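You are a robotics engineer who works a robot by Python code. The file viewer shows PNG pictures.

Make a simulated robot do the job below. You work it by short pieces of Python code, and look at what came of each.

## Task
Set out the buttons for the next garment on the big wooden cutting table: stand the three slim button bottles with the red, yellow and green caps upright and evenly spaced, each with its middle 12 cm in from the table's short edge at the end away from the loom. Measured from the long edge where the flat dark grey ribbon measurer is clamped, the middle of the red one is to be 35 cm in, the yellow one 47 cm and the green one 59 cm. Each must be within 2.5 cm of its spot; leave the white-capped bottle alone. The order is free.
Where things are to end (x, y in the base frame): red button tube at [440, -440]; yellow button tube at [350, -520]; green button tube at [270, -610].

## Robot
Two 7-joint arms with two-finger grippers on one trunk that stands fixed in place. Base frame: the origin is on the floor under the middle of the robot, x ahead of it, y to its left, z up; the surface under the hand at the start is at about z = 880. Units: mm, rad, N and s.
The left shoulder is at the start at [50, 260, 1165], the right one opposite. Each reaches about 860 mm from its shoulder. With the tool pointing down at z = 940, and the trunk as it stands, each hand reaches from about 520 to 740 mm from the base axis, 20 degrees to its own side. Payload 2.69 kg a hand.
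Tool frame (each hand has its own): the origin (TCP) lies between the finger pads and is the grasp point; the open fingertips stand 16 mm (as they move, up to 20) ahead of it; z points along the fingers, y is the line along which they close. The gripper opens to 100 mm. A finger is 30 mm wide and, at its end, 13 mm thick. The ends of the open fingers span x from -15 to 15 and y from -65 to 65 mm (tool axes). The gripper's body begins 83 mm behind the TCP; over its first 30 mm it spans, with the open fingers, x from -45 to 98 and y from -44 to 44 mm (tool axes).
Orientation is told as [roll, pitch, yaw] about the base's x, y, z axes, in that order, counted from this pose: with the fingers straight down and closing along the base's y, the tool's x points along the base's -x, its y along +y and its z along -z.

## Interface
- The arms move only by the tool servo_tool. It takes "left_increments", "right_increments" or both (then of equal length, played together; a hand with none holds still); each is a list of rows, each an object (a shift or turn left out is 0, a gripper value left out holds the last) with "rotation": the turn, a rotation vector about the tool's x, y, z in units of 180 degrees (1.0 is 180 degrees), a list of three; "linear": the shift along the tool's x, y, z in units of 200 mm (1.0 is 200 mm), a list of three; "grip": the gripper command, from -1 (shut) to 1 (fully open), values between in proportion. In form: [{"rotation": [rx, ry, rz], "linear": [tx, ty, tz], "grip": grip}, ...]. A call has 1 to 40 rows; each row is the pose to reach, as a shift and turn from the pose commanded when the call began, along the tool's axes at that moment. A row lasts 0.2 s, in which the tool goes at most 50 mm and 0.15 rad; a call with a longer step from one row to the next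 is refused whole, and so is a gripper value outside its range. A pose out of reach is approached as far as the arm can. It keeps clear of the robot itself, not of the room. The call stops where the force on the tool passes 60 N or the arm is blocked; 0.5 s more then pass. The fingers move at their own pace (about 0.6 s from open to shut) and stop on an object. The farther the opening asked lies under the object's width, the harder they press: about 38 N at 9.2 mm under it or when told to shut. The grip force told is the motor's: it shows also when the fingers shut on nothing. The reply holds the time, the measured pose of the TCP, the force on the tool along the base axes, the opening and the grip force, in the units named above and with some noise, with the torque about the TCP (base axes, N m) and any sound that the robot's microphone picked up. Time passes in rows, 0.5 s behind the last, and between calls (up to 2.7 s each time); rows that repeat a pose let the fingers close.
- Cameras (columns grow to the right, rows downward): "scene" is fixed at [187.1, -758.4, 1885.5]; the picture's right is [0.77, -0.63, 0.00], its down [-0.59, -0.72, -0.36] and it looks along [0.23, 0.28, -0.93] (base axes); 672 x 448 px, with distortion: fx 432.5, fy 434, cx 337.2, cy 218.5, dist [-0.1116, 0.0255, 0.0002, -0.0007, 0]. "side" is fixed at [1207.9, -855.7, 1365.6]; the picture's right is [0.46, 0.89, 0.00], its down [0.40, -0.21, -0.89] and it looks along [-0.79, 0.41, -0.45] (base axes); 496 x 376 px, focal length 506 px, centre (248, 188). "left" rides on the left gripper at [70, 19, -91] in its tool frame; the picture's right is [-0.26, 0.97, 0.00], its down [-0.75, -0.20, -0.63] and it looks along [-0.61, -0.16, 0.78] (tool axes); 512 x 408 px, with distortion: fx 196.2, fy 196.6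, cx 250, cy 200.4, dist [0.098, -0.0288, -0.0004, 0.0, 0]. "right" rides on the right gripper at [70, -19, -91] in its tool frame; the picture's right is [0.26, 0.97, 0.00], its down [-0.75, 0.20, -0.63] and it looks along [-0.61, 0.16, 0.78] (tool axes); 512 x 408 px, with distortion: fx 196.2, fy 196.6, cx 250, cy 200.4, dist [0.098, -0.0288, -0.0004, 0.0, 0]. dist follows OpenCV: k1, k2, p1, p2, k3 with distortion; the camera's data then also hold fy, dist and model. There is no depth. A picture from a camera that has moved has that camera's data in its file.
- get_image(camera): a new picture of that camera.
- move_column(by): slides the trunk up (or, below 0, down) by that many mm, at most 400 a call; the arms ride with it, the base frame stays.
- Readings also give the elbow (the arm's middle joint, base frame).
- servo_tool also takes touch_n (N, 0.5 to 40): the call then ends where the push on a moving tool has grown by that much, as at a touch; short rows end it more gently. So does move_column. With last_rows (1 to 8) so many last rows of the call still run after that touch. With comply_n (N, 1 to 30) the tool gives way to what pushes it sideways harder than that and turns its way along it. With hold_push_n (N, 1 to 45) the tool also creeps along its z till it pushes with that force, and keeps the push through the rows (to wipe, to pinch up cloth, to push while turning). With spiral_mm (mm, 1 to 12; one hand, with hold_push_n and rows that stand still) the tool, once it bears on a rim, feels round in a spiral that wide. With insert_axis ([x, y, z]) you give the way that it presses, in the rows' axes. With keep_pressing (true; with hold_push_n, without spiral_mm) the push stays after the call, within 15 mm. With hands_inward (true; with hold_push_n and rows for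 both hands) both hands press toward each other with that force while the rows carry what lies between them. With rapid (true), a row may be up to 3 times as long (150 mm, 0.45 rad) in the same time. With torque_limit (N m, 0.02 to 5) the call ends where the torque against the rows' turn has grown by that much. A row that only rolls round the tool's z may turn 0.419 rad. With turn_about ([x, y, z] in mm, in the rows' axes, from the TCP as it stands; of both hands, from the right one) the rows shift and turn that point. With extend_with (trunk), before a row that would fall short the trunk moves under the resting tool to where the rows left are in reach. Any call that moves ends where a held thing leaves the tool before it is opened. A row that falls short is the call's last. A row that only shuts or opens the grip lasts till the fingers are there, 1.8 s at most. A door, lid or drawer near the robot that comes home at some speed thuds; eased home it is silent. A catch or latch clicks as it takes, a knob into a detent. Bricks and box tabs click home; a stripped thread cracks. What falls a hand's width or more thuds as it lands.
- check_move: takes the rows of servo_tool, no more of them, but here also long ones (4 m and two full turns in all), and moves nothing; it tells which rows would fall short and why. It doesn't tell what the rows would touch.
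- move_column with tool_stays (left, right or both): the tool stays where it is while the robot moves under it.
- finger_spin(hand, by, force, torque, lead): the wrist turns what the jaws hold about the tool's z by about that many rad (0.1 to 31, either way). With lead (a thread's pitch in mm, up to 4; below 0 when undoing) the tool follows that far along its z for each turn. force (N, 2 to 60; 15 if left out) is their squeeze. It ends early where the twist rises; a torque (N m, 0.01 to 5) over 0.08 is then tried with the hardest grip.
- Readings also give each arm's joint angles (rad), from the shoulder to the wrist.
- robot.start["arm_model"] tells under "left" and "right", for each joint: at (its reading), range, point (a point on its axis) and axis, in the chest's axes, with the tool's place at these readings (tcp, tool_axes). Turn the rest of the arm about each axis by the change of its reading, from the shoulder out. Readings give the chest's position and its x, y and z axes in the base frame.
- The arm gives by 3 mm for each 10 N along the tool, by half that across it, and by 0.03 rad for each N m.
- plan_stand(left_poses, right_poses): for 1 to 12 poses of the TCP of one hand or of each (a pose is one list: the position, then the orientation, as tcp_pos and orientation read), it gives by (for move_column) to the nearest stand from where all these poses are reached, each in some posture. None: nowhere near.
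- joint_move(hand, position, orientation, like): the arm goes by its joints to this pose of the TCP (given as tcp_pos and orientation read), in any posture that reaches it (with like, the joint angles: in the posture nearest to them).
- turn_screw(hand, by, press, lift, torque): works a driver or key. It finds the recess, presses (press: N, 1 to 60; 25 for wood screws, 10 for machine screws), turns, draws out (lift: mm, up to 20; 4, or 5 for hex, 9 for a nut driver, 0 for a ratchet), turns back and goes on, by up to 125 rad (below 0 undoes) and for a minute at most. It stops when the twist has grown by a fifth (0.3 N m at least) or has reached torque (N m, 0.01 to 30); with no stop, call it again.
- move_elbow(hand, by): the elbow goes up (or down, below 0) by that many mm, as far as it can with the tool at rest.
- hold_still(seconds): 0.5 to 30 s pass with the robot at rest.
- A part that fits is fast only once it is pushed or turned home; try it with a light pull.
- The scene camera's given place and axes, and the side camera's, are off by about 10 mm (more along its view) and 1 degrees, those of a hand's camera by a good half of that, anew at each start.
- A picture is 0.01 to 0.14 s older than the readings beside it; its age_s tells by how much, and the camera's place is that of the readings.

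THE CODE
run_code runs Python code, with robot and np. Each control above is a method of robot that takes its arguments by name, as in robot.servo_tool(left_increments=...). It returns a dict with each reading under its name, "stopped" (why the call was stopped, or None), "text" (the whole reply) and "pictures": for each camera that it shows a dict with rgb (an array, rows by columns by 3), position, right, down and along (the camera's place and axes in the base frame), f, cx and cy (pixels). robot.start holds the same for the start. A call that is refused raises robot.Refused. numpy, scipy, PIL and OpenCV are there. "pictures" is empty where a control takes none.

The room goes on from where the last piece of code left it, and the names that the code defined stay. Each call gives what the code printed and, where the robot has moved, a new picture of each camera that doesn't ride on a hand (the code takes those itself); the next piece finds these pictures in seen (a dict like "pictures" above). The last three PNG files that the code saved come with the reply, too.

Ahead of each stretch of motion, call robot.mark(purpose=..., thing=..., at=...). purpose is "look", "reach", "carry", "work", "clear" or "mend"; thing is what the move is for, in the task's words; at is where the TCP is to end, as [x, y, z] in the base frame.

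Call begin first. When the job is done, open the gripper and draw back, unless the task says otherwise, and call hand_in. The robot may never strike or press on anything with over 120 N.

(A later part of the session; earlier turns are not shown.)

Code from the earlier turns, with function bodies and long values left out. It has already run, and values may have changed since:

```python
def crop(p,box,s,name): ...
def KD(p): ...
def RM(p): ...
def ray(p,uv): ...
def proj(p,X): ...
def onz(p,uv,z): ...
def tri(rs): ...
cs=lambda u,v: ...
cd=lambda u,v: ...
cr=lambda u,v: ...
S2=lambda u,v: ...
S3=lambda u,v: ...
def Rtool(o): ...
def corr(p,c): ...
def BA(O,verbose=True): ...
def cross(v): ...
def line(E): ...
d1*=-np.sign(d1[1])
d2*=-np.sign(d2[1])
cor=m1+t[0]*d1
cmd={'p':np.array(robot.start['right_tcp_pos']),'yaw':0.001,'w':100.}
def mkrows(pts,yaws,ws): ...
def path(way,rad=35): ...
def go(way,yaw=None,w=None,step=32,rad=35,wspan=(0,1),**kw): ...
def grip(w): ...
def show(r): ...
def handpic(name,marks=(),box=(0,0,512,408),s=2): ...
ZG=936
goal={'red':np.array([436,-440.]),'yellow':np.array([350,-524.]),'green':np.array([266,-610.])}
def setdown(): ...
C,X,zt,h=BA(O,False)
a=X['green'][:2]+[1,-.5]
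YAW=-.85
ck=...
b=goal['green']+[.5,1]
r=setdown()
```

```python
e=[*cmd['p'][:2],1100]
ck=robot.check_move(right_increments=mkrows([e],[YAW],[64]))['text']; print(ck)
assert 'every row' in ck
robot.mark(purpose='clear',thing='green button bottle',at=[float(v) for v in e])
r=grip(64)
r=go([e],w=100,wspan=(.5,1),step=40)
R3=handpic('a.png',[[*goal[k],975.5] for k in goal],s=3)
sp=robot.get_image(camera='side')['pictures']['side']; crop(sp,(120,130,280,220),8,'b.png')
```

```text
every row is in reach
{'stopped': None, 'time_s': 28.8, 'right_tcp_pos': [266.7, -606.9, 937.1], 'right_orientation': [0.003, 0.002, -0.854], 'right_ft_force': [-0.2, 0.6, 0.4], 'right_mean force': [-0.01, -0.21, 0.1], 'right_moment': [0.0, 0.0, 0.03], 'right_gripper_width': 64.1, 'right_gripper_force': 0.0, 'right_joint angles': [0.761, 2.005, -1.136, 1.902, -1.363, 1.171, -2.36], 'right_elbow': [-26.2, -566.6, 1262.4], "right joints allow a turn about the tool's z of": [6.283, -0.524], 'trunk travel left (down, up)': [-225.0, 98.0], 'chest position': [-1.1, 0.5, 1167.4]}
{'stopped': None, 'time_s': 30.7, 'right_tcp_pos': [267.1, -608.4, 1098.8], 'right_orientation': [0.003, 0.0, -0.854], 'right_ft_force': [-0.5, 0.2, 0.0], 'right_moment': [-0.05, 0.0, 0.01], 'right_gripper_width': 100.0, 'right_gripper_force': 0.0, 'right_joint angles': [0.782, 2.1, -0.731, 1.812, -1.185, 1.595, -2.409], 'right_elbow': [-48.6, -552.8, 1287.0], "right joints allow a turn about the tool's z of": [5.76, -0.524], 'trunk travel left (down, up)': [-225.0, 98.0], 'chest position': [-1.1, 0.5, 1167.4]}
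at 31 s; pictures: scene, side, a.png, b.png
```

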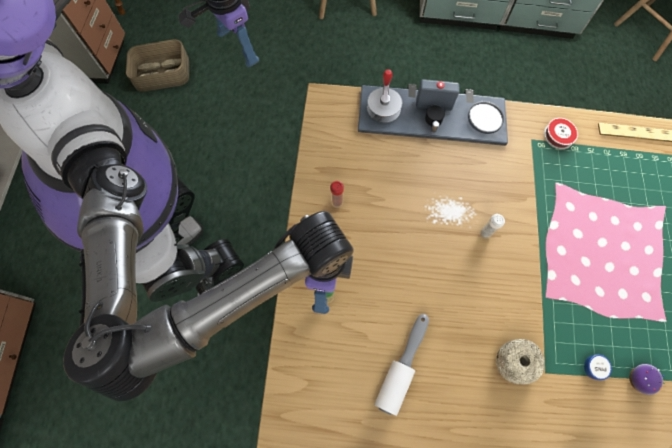

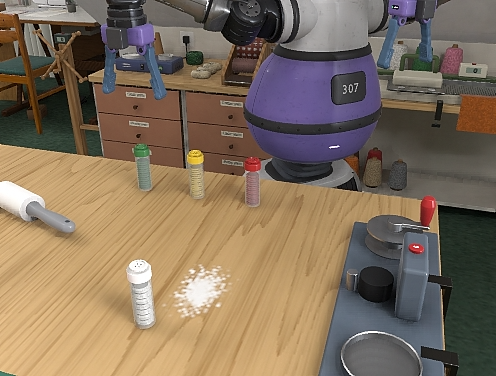

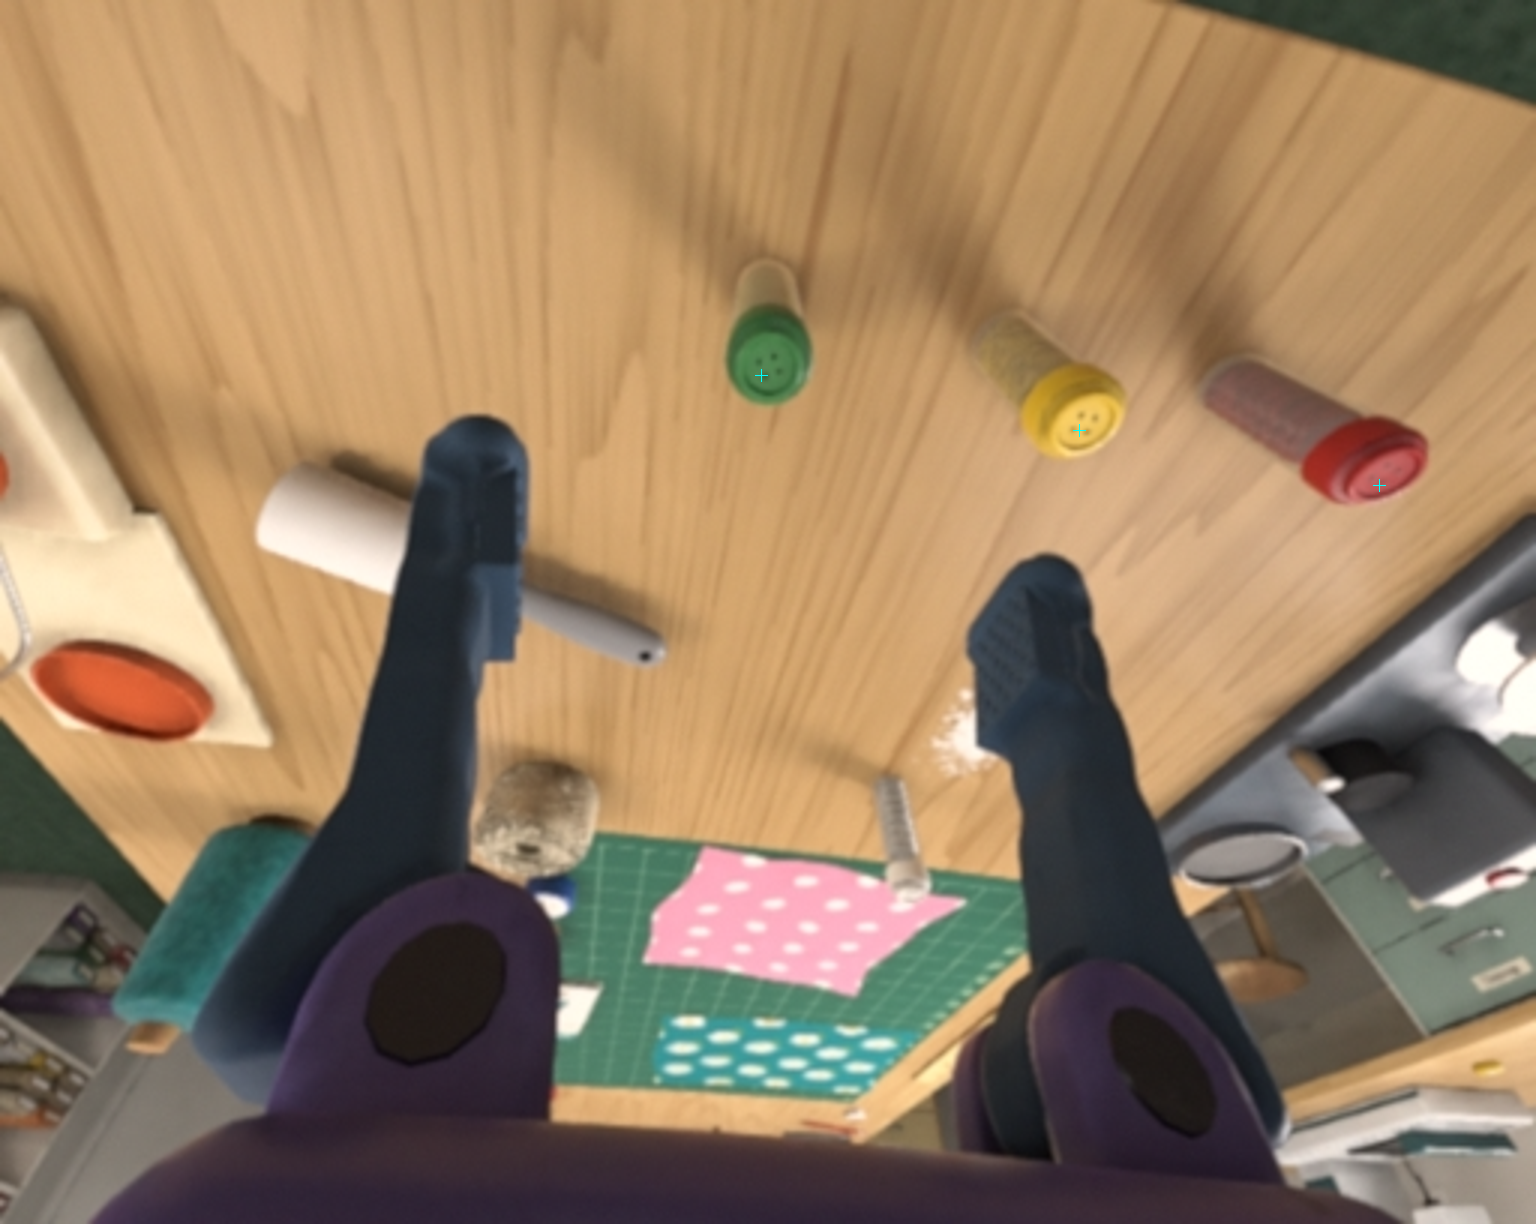

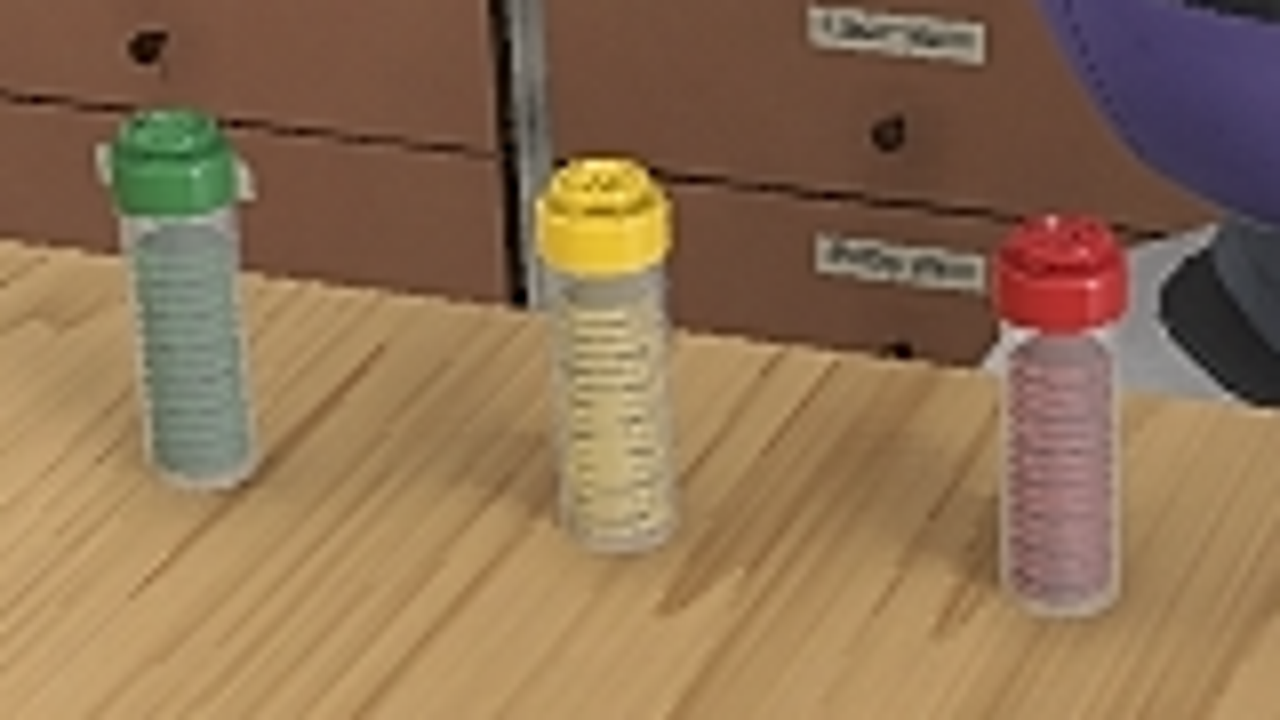

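```python
q=corr(R3,C['right']);s_=corr(sp,C['side'])
for n,u,v in [('red',(1388,472),(1060,237)),('yellow',(1085,423),(602,178)),('green',(769,366),(170,130))]:
    Y,e=tri([ray(q,S3(*u)),ray(s_,(120+v[0]/8-.5,130+v[1]/8-.5))])
    print(n,Y,e,'from long edge %.0f, from short edge %.0f'%((Y[:2]-cor)@d1,(Y[:2]-cor)@d2))
```

```text
red [ 430.3 -438.6  975.4] [1.3, 1.3] from long edge 352, from short edge 119
yellow [ 347.8 -522.5  975.9] [0.7, 0.7] from long edge 470, from short edge 120
green [ 265.2 -606.6  974.6] [0.4, 0.4] from long edge 588, from short edge 121
at 31 s; pictures: none, as the robot has not moved
```

Request:
hand_in()

```text
Handed in.
```

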